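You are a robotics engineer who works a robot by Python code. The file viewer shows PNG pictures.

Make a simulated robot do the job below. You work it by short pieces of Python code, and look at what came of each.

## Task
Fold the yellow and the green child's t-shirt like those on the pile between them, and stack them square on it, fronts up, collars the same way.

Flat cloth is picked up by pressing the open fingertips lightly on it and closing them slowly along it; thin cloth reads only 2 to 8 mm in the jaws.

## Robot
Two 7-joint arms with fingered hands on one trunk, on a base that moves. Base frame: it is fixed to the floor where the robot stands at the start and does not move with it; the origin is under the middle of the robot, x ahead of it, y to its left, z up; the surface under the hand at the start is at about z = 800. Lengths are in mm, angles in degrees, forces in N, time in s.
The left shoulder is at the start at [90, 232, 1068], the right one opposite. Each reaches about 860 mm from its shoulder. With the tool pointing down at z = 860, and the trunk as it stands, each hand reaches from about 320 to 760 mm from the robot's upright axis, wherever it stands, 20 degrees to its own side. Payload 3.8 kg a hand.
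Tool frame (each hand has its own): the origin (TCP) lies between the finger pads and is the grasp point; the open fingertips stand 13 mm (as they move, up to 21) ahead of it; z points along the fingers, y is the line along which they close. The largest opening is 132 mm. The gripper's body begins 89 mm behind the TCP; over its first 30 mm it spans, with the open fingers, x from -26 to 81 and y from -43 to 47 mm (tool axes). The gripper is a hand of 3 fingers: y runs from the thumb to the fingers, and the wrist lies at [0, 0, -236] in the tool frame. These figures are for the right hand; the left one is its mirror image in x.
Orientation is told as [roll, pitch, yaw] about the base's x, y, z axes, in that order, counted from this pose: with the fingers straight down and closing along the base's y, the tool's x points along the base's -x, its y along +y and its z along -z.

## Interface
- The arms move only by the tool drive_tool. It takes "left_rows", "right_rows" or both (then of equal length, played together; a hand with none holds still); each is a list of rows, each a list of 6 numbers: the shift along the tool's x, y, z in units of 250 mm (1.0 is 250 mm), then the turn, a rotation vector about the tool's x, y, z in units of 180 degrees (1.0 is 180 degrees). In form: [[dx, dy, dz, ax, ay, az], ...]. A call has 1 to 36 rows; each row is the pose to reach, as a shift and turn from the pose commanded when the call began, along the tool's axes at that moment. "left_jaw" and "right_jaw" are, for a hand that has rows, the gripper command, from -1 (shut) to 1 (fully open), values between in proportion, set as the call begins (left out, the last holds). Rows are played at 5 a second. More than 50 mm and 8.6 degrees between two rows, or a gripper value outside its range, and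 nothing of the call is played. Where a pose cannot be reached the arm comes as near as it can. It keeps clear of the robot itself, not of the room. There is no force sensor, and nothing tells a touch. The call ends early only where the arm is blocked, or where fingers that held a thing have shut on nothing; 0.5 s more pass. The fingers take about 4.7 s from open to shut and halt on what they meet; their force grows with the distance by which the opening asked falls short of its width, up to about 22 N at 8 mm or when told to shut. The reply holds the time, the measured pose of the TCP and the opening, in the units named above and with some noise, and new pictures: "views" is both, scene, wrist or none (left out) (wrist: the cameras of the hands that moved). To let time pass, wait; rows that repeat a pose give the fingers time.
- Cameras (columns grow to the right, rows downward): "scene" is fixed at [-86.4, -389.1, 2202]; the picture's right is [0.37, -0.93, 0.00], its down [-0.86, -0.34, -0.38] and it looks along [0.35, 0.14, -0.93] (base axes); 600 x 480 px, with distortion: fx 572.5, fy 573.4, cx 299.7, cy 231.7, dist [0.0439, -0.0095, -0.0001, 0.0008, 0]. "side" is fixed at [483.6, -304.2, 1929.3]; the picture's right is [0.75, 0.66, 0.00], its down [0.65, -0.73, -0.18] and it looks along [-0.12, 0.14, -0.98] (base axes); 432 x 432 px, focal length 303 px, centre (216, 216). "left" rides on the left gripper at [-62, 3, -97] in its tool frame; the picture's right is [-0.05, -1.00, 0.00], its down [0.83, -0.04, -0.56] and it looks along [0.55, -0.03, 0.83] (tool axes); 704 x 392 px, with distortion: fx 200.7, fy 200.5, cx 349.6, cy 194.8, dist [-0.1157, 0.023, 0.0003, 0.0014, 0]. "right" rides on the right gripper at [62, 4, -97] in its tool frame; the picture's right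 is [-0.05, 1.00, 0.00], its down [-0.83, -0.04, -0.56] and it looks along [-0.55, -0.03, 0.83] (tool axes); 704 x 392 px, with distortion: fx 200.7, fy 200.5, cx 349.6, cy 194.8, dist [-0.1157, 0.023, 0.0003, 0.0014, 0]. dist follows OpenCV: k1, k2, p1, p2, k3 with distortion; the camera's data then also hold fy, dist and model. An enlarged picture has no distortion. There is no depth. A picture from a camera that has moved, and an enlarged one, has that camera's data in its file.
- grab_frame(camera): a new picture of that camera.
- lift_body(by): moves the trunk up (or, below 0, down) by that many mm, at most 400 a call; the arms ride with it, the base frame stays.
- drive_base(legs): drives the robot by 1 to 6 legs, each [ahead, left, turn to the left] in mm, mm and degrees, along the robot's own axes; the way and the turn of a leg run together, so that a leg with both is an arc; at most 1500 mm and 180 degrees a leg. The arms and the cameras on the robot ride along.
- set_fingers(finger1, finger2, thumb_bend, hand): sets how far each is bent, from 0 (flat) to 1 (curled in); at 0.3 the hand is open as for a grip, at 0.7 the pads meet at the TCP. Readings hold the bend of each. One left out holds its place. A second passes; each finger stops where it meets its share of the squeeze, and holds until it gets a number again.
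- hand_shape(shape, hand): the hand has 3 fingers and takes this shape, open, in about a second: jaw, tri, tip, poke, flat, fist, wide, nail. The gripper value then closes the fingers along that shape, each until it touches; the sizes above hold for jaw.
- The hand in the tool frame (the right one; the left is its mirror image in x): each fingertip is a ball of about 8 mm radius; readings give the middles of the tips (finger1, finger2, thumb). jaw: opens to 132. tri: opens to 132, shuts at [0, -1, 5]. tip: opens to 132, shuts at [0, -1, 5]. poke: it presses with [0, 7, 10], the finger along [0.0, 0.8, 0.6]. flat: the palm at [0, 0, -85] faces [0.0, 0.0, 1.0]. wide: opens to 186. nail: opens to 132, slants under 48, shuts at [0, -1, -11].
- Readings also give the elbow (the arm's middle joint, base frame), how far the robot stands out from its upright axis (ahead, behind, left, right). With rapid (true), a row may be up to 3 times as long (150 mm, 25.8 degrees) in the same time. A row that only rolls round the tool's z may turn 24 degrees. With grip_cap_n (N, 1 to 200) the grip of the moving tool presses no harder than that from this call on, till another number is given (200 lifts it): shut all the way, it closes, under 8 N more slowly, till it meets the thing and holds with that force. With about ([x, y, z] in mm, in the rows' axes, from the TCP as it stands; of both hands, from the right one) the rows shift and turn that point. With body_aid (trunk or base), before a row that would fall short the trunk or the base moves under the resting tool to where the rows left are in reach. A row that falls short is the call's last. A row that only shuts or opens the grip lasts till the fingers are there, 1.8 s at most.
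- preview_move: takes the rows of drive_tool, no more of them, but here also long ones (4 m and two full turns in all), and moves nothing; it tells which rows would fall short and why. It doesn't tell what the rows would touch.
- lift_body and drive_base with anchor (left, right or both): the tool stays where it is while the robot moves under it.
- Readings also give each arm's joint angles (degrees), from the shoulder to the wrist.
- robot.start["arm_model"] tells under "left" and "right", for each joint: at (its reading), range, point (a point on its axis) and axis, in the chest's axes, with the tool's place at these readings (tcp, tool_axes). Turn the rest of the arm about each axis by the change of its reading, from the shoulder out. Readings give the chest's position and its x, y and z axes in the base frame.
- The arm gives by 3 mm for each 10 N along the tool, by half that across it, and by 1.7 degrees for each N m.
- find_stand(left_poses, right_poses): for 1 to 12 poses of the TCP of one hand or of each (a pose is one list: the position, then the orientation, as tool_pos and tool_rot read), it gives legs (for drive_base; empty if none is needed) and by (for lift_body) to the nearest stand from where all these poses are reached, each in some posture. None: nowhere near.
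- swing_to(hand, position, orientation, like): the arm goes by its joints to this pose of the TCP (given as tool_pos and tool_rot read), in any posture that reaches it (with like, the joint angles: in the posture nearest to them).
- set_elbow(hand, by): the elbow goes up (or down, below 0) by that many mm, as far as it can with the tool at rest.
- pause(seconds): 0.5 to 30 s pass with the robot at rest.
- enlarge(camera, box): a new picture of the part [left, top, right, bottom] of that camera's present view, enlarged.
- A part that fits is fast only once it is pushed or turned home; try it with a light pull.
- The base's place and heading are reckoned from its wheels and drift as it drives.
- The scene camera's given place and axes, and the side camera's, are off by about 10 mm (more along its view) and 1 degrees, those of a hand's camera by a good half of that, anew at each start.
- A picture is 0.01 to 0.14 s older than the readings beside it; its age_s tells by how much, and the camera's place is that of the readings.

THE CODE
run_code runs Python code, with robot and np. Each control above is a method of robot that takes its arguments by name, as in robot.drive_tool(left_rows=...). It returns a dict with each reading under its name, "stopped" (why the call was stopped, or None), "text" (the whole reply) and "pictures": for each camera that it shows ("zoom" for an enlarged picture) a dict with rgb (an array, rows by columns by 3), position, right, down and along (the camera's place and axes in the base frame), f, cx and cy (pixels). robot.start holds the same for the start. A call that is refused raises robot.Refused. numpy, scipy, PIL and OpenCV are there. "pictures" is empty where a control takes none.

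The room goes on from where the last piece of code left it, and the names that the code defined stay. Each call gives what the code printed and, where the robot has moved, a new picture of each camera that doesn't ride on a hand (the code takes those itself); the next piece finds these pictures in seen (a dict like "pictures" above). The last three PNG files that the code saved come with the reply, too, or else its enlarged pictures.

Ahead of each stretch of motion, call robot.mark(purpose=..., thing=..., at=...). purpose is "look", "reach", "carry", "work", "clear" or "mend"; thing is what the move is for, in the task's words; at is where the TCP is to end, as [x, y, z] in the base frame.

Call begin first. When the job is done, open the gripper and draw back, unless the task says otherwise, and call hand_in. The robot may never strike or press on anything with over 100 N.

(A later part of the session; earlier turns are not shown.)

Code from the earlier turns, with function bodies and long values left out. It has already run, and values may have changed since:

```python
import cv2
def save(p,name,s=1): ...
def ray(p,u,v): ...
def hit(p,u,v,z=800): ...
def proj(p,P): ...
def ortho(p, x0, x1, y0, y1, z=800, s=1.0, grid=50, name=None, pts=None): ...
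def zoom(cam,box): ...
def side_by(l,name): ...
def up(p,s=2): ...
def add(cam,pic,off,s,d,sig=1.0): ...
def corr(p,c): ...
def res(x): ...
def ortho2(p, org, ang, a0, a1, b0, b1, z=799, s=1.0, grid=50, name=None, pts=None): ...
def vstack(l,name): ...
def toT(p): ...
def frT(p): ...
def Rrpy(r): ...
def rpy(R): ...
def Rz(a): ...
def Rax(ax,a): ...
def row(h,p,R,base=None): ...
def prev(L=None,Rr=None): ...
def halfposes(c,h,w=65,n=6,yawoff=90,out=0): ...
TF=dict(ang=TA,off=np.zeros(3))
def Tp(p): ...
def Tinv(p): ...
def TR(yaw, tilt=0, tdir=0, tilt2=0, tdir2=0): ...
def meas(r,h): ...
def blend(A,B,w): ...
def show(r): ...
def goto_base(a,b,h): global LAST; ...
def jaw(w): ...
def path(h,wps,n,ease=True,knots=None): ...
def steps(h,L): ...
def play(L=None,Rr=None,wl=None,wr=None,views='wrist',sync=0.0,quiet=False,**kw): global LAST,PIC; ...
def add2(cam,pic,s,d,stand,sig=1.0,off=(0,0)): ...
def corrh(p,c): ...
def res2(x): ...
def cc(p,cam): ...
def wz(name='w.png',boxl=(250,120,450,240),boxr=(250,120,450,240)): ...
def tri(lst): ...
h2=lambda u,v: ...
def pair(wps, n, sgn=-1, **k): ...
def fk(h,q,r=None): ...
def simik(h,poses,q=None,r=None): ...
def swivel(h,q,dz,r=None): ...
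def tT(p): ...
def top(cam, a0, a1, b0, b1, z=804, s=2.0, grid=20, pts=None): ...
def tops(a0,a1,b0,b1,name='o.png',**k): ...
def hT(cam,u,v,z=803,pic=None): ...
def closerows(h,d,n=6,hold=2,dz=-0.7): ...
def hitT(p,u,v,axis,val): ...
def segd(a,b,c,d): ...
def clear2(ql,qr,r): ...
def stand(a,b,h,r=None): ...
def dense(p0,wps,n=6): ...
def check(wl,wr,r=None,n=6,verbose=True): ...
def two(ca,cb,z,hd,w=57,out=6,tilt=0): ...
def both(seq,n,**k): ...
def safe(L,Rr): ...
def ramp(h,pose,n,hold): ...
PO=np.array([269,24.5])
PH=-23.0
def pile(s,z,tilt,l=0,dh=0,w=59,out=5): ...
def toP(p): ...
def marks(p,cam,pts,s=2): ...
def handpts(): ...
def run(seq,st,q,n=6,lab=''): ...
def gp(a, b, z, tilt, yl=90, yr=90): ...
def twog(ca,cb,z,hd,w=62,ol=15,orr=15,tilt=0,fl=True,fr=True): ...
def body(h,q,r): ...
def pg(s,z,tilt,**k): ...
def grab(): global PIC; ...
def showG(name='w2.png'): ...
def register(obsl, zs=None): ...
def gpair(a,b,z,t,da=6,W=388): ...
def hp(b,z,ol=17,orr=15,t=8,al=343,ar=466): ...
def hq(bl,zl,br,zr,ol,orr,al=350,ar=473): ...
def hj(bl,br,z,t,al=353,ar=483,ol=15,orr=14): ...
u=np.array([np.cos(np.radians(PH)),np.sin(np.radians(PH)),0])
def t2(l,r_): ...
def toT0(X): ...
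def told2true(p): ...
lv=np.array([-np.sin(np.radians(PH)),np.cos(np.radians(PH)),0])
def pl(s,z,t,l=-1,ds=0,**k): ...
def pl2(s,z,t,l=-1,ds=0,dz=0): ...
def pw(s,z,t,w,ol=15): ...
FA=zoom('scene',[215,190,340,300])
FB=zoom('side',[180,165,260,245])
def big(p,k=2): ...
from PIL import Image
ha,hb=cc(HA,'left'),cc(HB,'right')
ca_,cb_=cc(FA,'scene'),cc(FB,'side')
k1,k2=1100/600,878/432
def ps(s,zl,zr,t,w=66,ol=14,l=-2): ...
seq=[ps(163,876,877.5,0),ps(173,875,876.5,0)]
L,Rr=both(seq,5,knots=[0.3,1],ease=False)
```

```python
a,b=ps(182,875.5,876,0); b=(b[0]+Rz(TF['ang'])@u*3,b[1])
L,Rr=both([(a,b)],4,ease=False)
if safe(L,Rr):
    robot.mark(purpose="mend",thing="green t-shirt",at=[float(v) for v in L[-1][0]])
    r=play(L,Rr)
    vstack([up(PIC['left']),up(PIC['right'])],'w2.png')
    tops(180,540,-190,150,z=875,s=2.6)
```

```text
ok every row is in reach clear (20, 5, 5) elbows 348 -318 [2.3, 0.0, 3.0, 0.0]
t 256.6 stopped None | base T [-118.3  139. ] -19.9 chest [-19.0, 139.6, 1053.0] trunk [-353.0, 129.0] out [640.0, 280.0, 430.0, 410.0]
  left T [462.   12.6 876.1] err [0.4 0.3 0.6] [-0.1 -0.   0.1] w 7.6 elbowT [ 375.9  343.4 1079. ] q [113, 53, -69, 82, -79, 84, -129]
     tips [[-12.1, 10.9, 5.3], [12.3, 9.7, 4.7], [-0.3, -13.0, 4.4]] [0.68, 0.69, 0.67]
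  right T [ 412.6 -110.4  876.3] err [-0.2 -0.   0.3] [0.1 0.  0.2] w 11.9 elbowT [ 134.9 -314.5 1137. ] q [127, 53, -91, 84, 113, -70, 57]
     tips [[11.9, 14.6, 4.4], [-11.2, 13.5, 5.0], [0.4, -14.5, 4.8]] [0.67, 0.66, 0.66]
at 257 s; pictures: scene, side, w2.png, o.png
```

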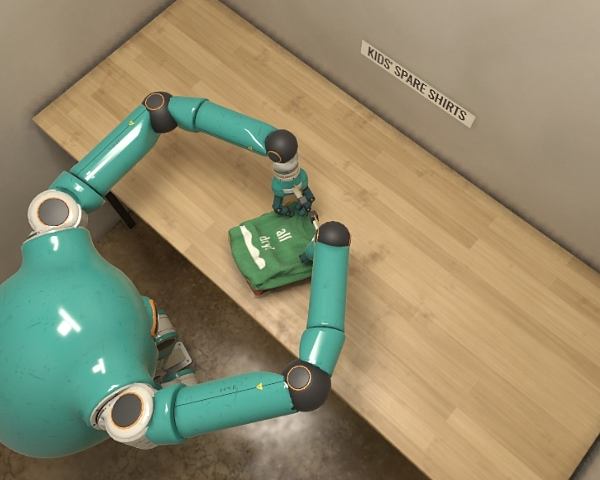

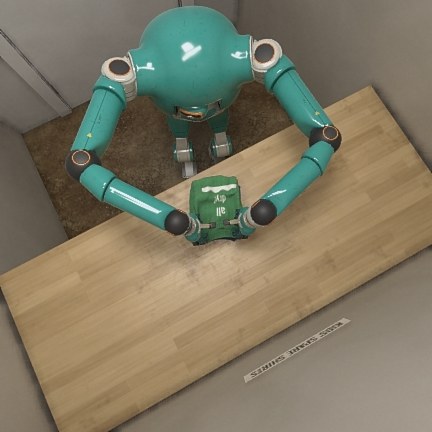

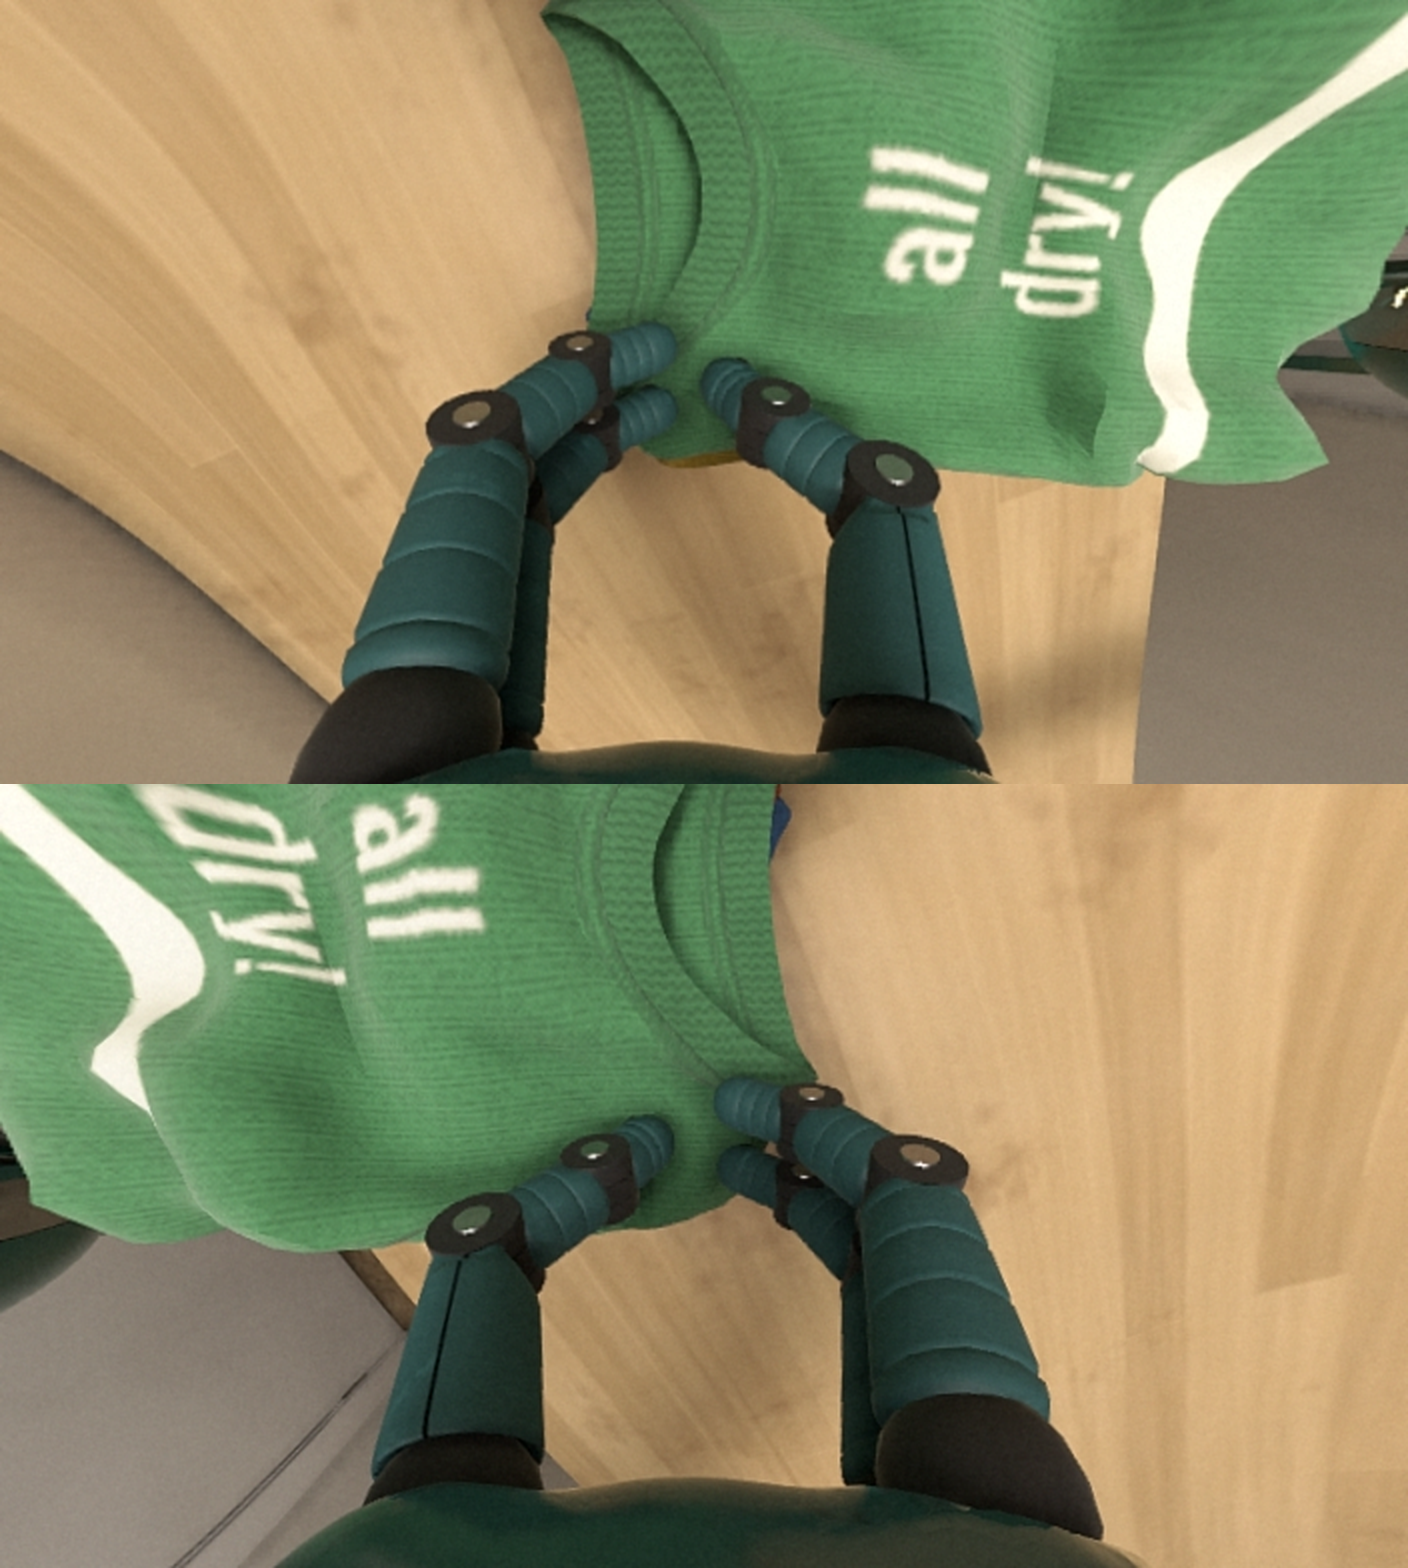

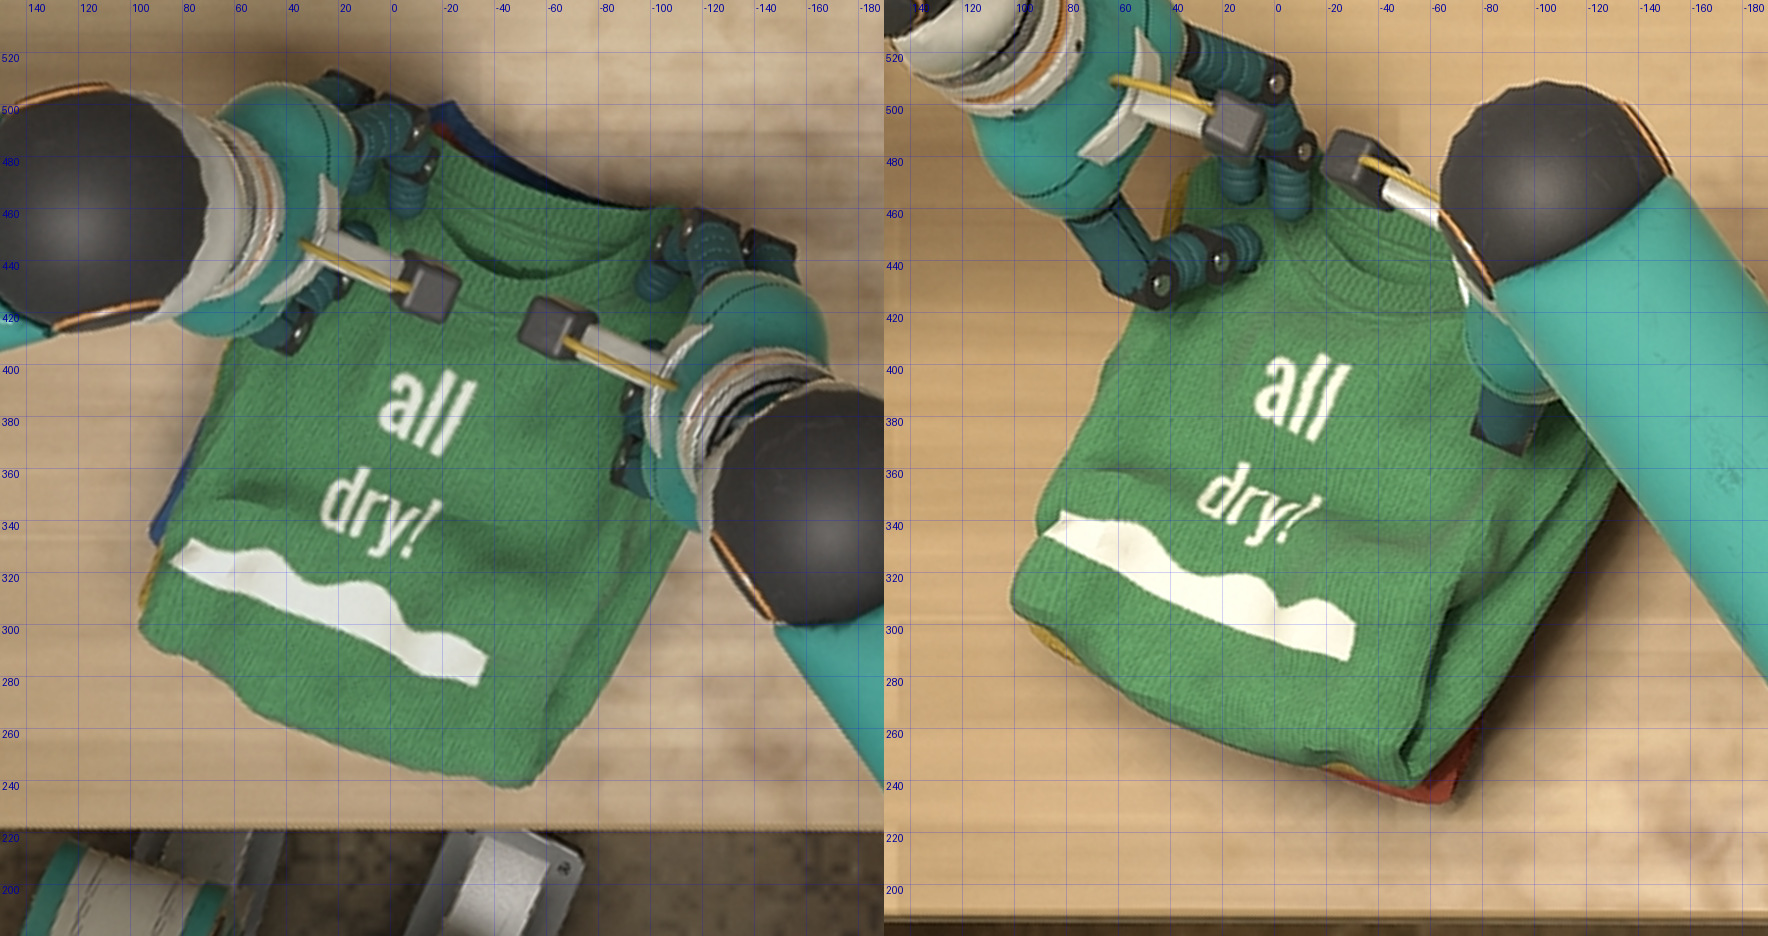

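```python
seq=[ps(183,912,912,0),ps(165,975,975,4,95,13),ps(85,1045,1045,10,205,8)]
L,Rr=both(seq,15,knots=[0.14,0.42,1],ease=False)
if safe(L,Rr):
    robot.mark(purpose="clear",thing="green t-shirt",at=[float(v) for v in L[-1][0]])
    r=play(L,Rr,90,90)
    tops(180,540,-190,150,z=875,s=2.6)
    FA=zoom('scene',[215,190,340,300]); FB=zoom('side',[180,165,260,245])
    Image.fromarray(np.hstack([cv2.resize(FA['rgb'],(1100,878),interpolation=cv2.INTER_CUBIC),cv2.resize(FB['rgb'],(878,878),interpolation=cv2.INTER_CUBIC)])).save('z2.png')
    vstack([up(PIC['left']),up(PIC['right'])],'w2.png')
```

```text
ok every row is in reach clear (19, 5, 5) elbows 487 -387 [20.6, 1.0, 20.6, 1.0]
t 260.6 stopped None | base T [-118.4  139. ] -19.9 chest [-18.8, 139.4, 1051.9] trunk [-353.0, 129.0] out [560.0, 280.0, 540.0, 530.0]
  left T [ 425.7  178.5 1044.8] err [-0.8  0.4 -0.2] [ 0.1 -0.1 -0. ] w 89.3 elbowT [ 316.1  487.5 1161. ] q [125, 83, -61, 106, -70, 98, -127]
     tips [[-11.8, 51.9, 4.9], [12.5, 53.2, 5.4], [-0.3, -53.3, 4.2]] [0.43, 0.43, 0.43]
  right T [ 265.9 -198.7 1045.1] err [-0.4  0.5  0.1] [0.1 0.1 0.2] w 87.8 elbowT [ -18.8 -386.5 1212. ] q [146, 83, -86, 112, 116, -88, 63]
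     tips [[12.4, 53.7, 5.1], [-12.0, 52.9, 6.4], [0.2, -54.3, 4.5]] [0.43, 0.43, 0.44]
at 261 s; pictures: scene, side, o.png, z2.png, w2.png
```

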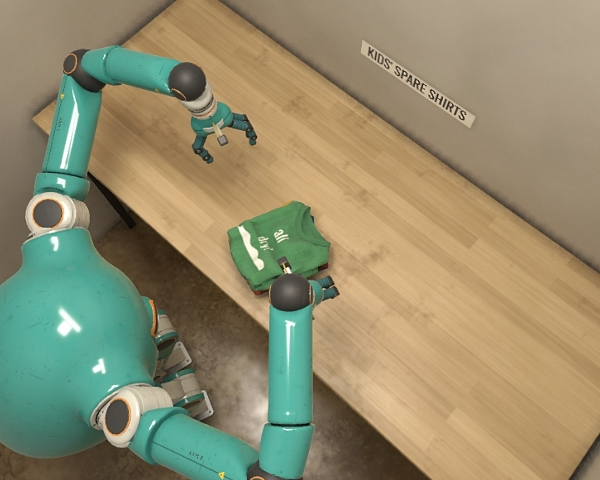

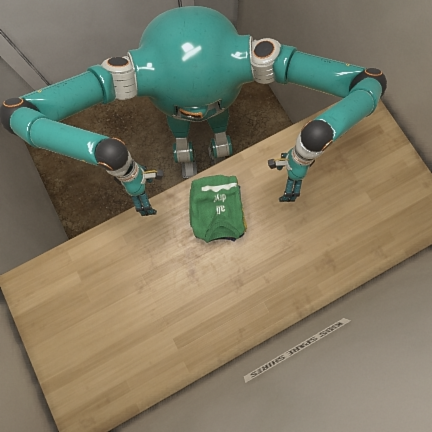

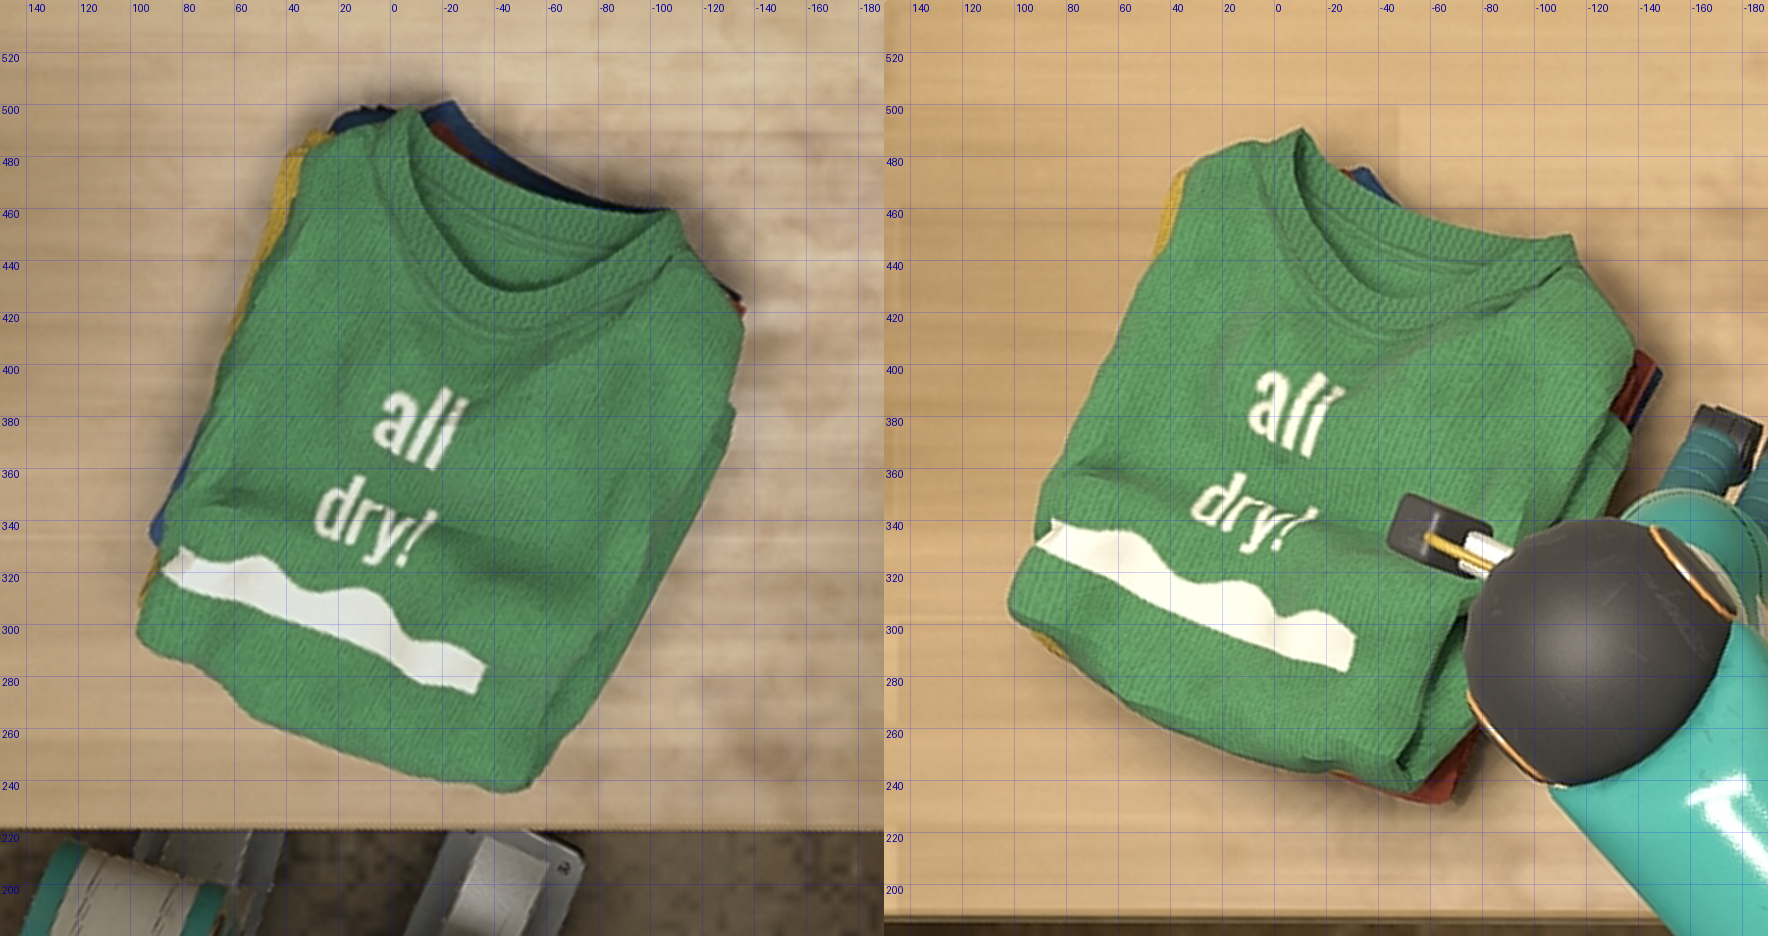

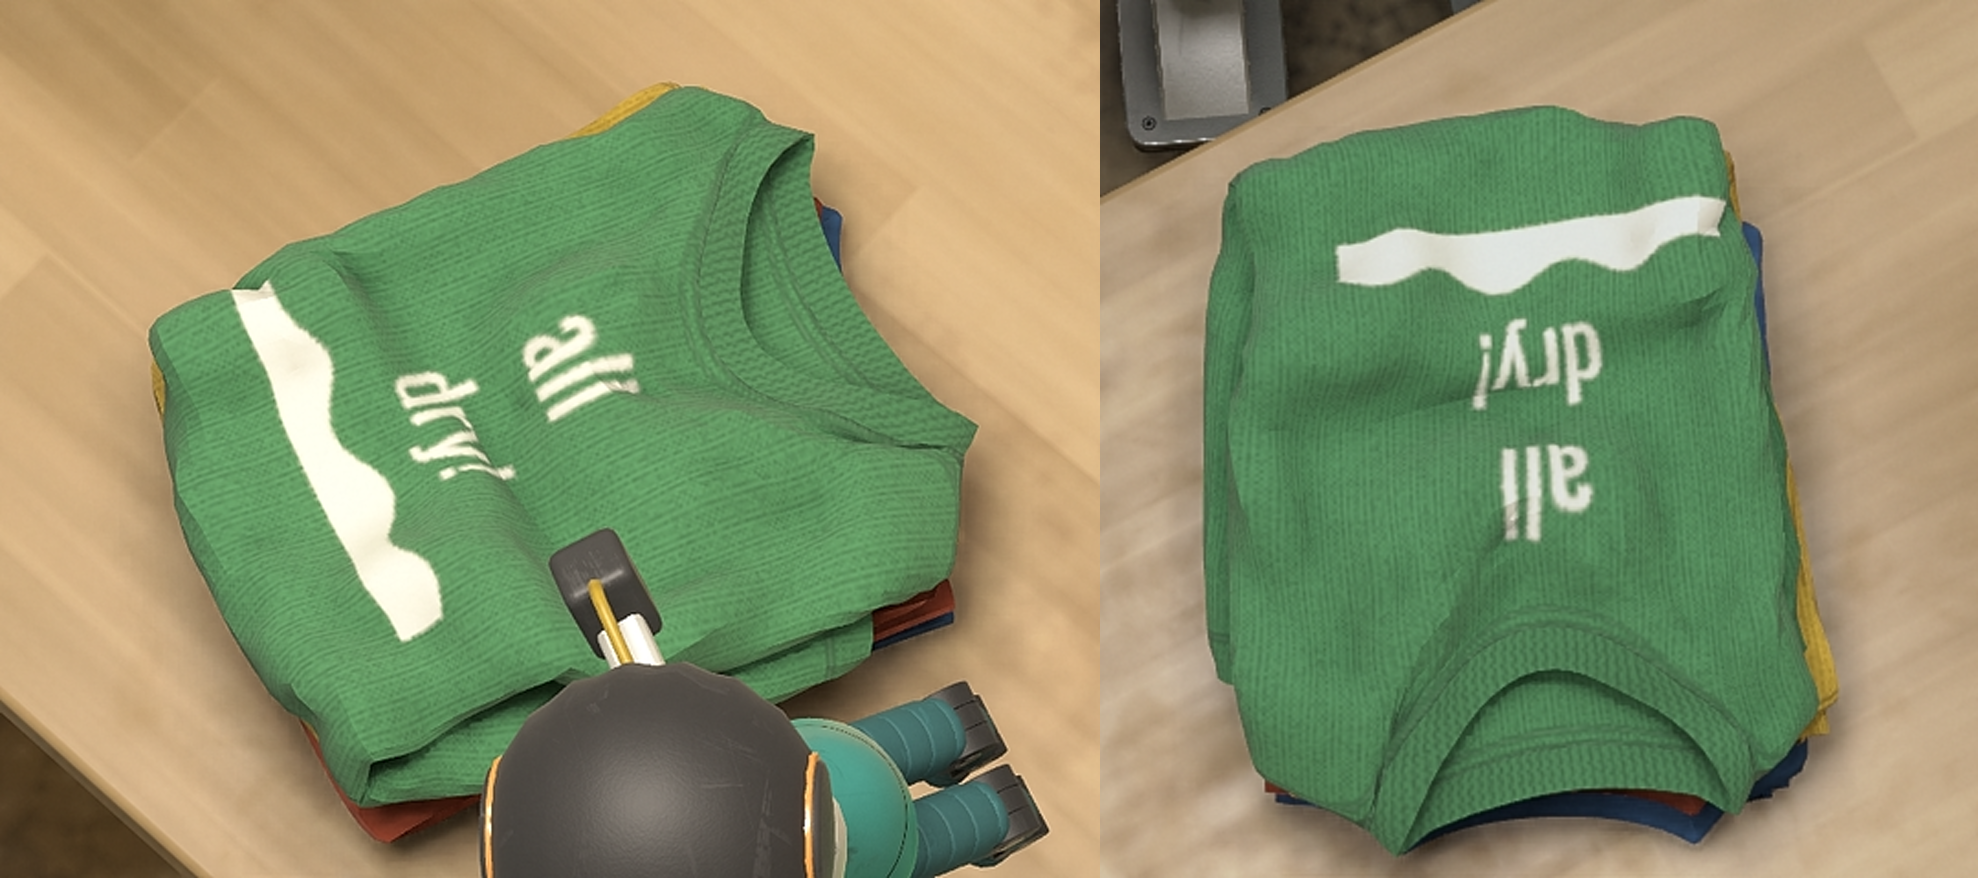

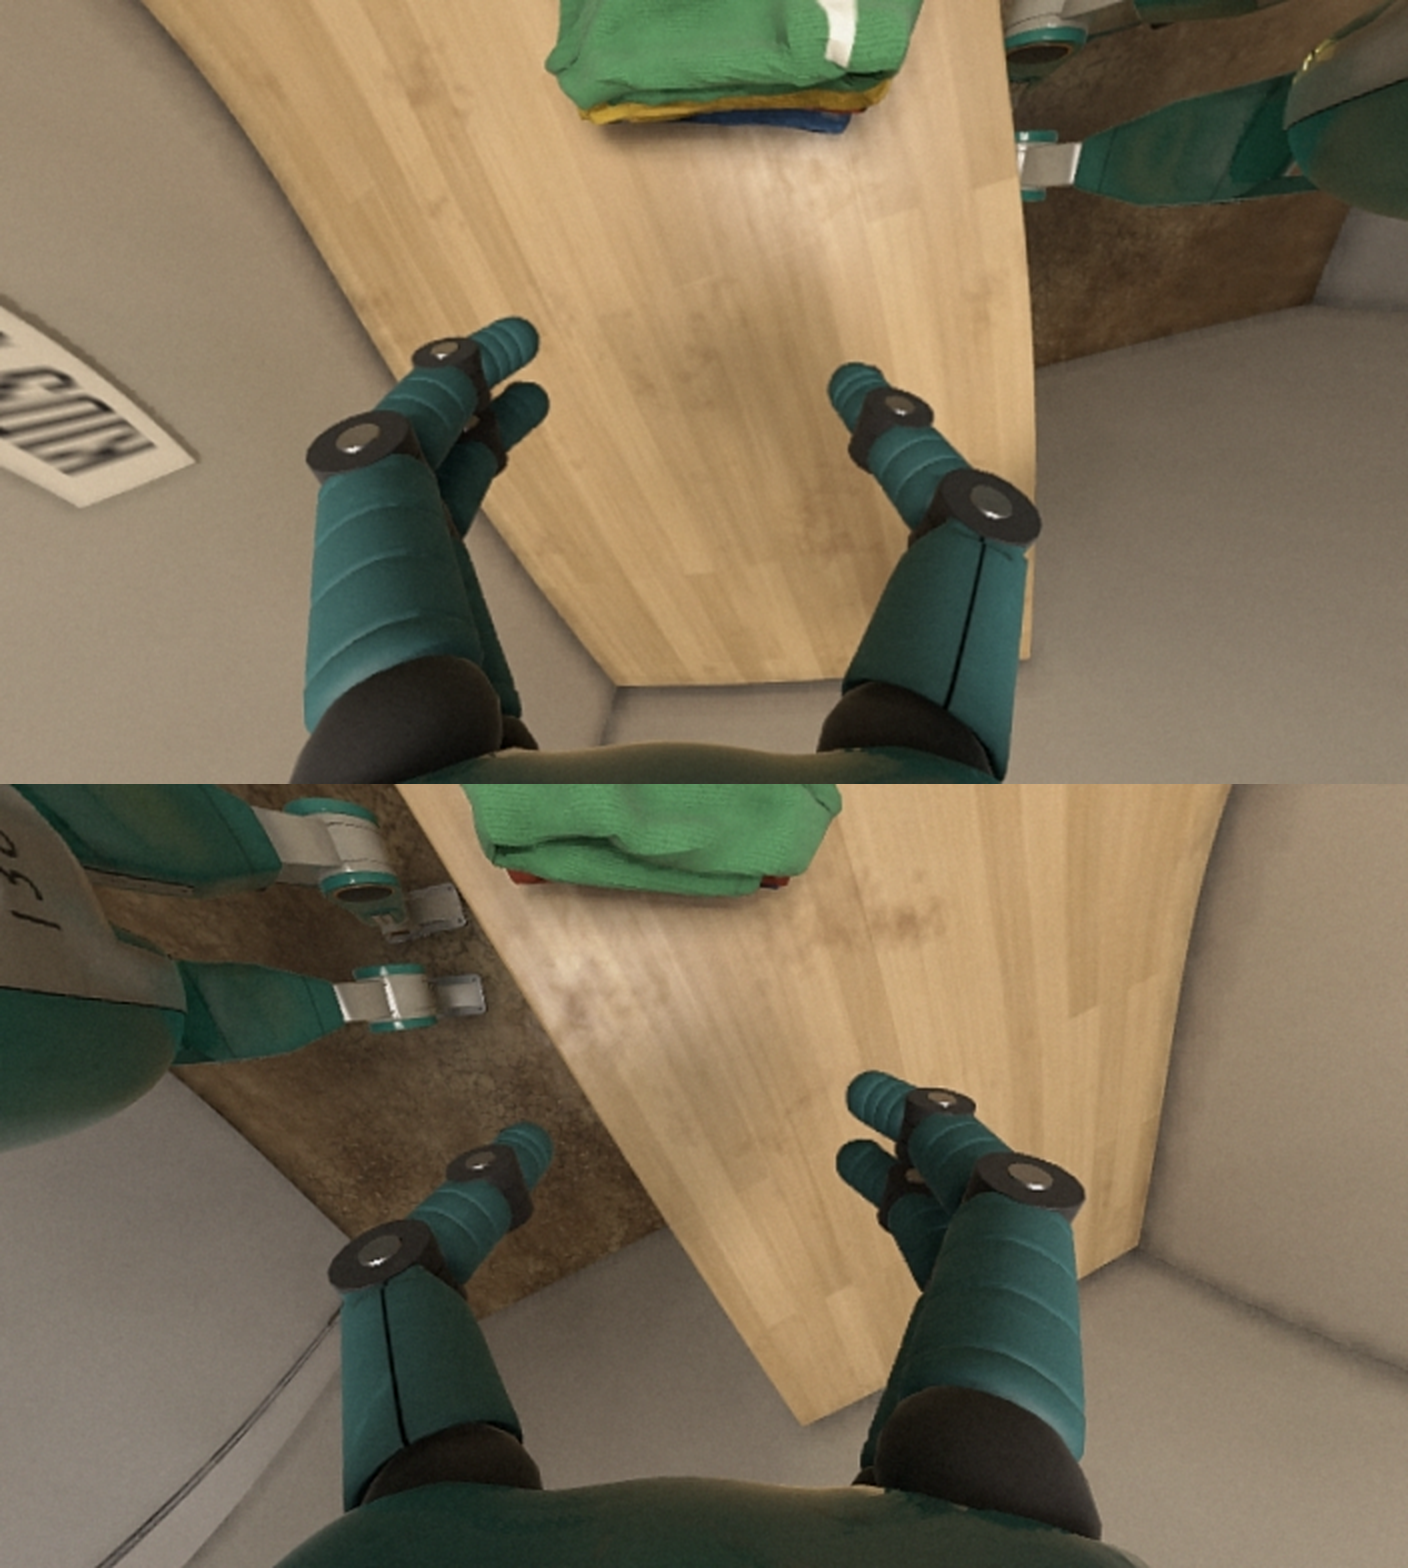

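```python
ca_,cb_=cc(FA,'scene'),cc(FB,'side')
for n,a,b in [('band ll',(230,291),(1724,201)),('band lr',(403,641),(1338,246)),('tip L',(813,134),(1738,812)),('tip R',(977,427),(1398,853)),('hem R',(870,652),(1220,680)),('red R',(953,610),(1265,793)),('blue tip L',(840,212),(1700,843))]:
    X,e=tri([(ca_,a[0]/k1,a[1]/k1),(cb_,(b[0]-1100)/k2,b[1]/k2)]); print(n,toP(toT0(X)).round(1),e)
print('near edge',[toP(toT0(hit(cb_,(x-1100)/k2,y/k2,882)))[:2].round().tolist() for x,y in [(1250,165),(1400,126),(1540,106),(1705,118)]])
print('sides',[toP(toT0(hit(cb_,(x-1100)/k2,y/k2,865)))[:2].round().tolist() for x,y in [(1205,330),(1208,600),(1750,290),(1815,715)]])
```

```text
band ll [ 29.1  76.4 896.2] [[-0.1, -0.1], [-0.0, -0.1]]
band lr [ 31.3 -49.4 893.2] [[-0.3, -0.1], [-0.1, 0.1]]
tip L [222.4  62.9 852.7] [[-0.0, -0.1], [-0.0, -0.1]]
tip R [225.1 -49.1 849.3] [[-0.8, -0.2], [-0.4, 0.4]]
hem R [ 162.4 -101.8  850.6] [[0.3, 0.0], [0.1, -0.3]]
red R [197.1 -91.9 818.7] [[0.7, 0.2], [0.3, -0.6]]
blue tip L [227.2  52.7 805.2] [[-0.1, -0.1], [-0.1, -0.1]]
near edge [[-2.0, -76.0], [-11.0, -26.0], [-13.0, 21.0], [-4.0, 75.0]]
sides [[48.0, -96.0], [138.0, -103.0], [51.0, 85.0], [195.0, 90.0]]
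at 261 s; pictures: none, as the robot has not moved
```

Request:
hand_in()

```text
Handed in.
```

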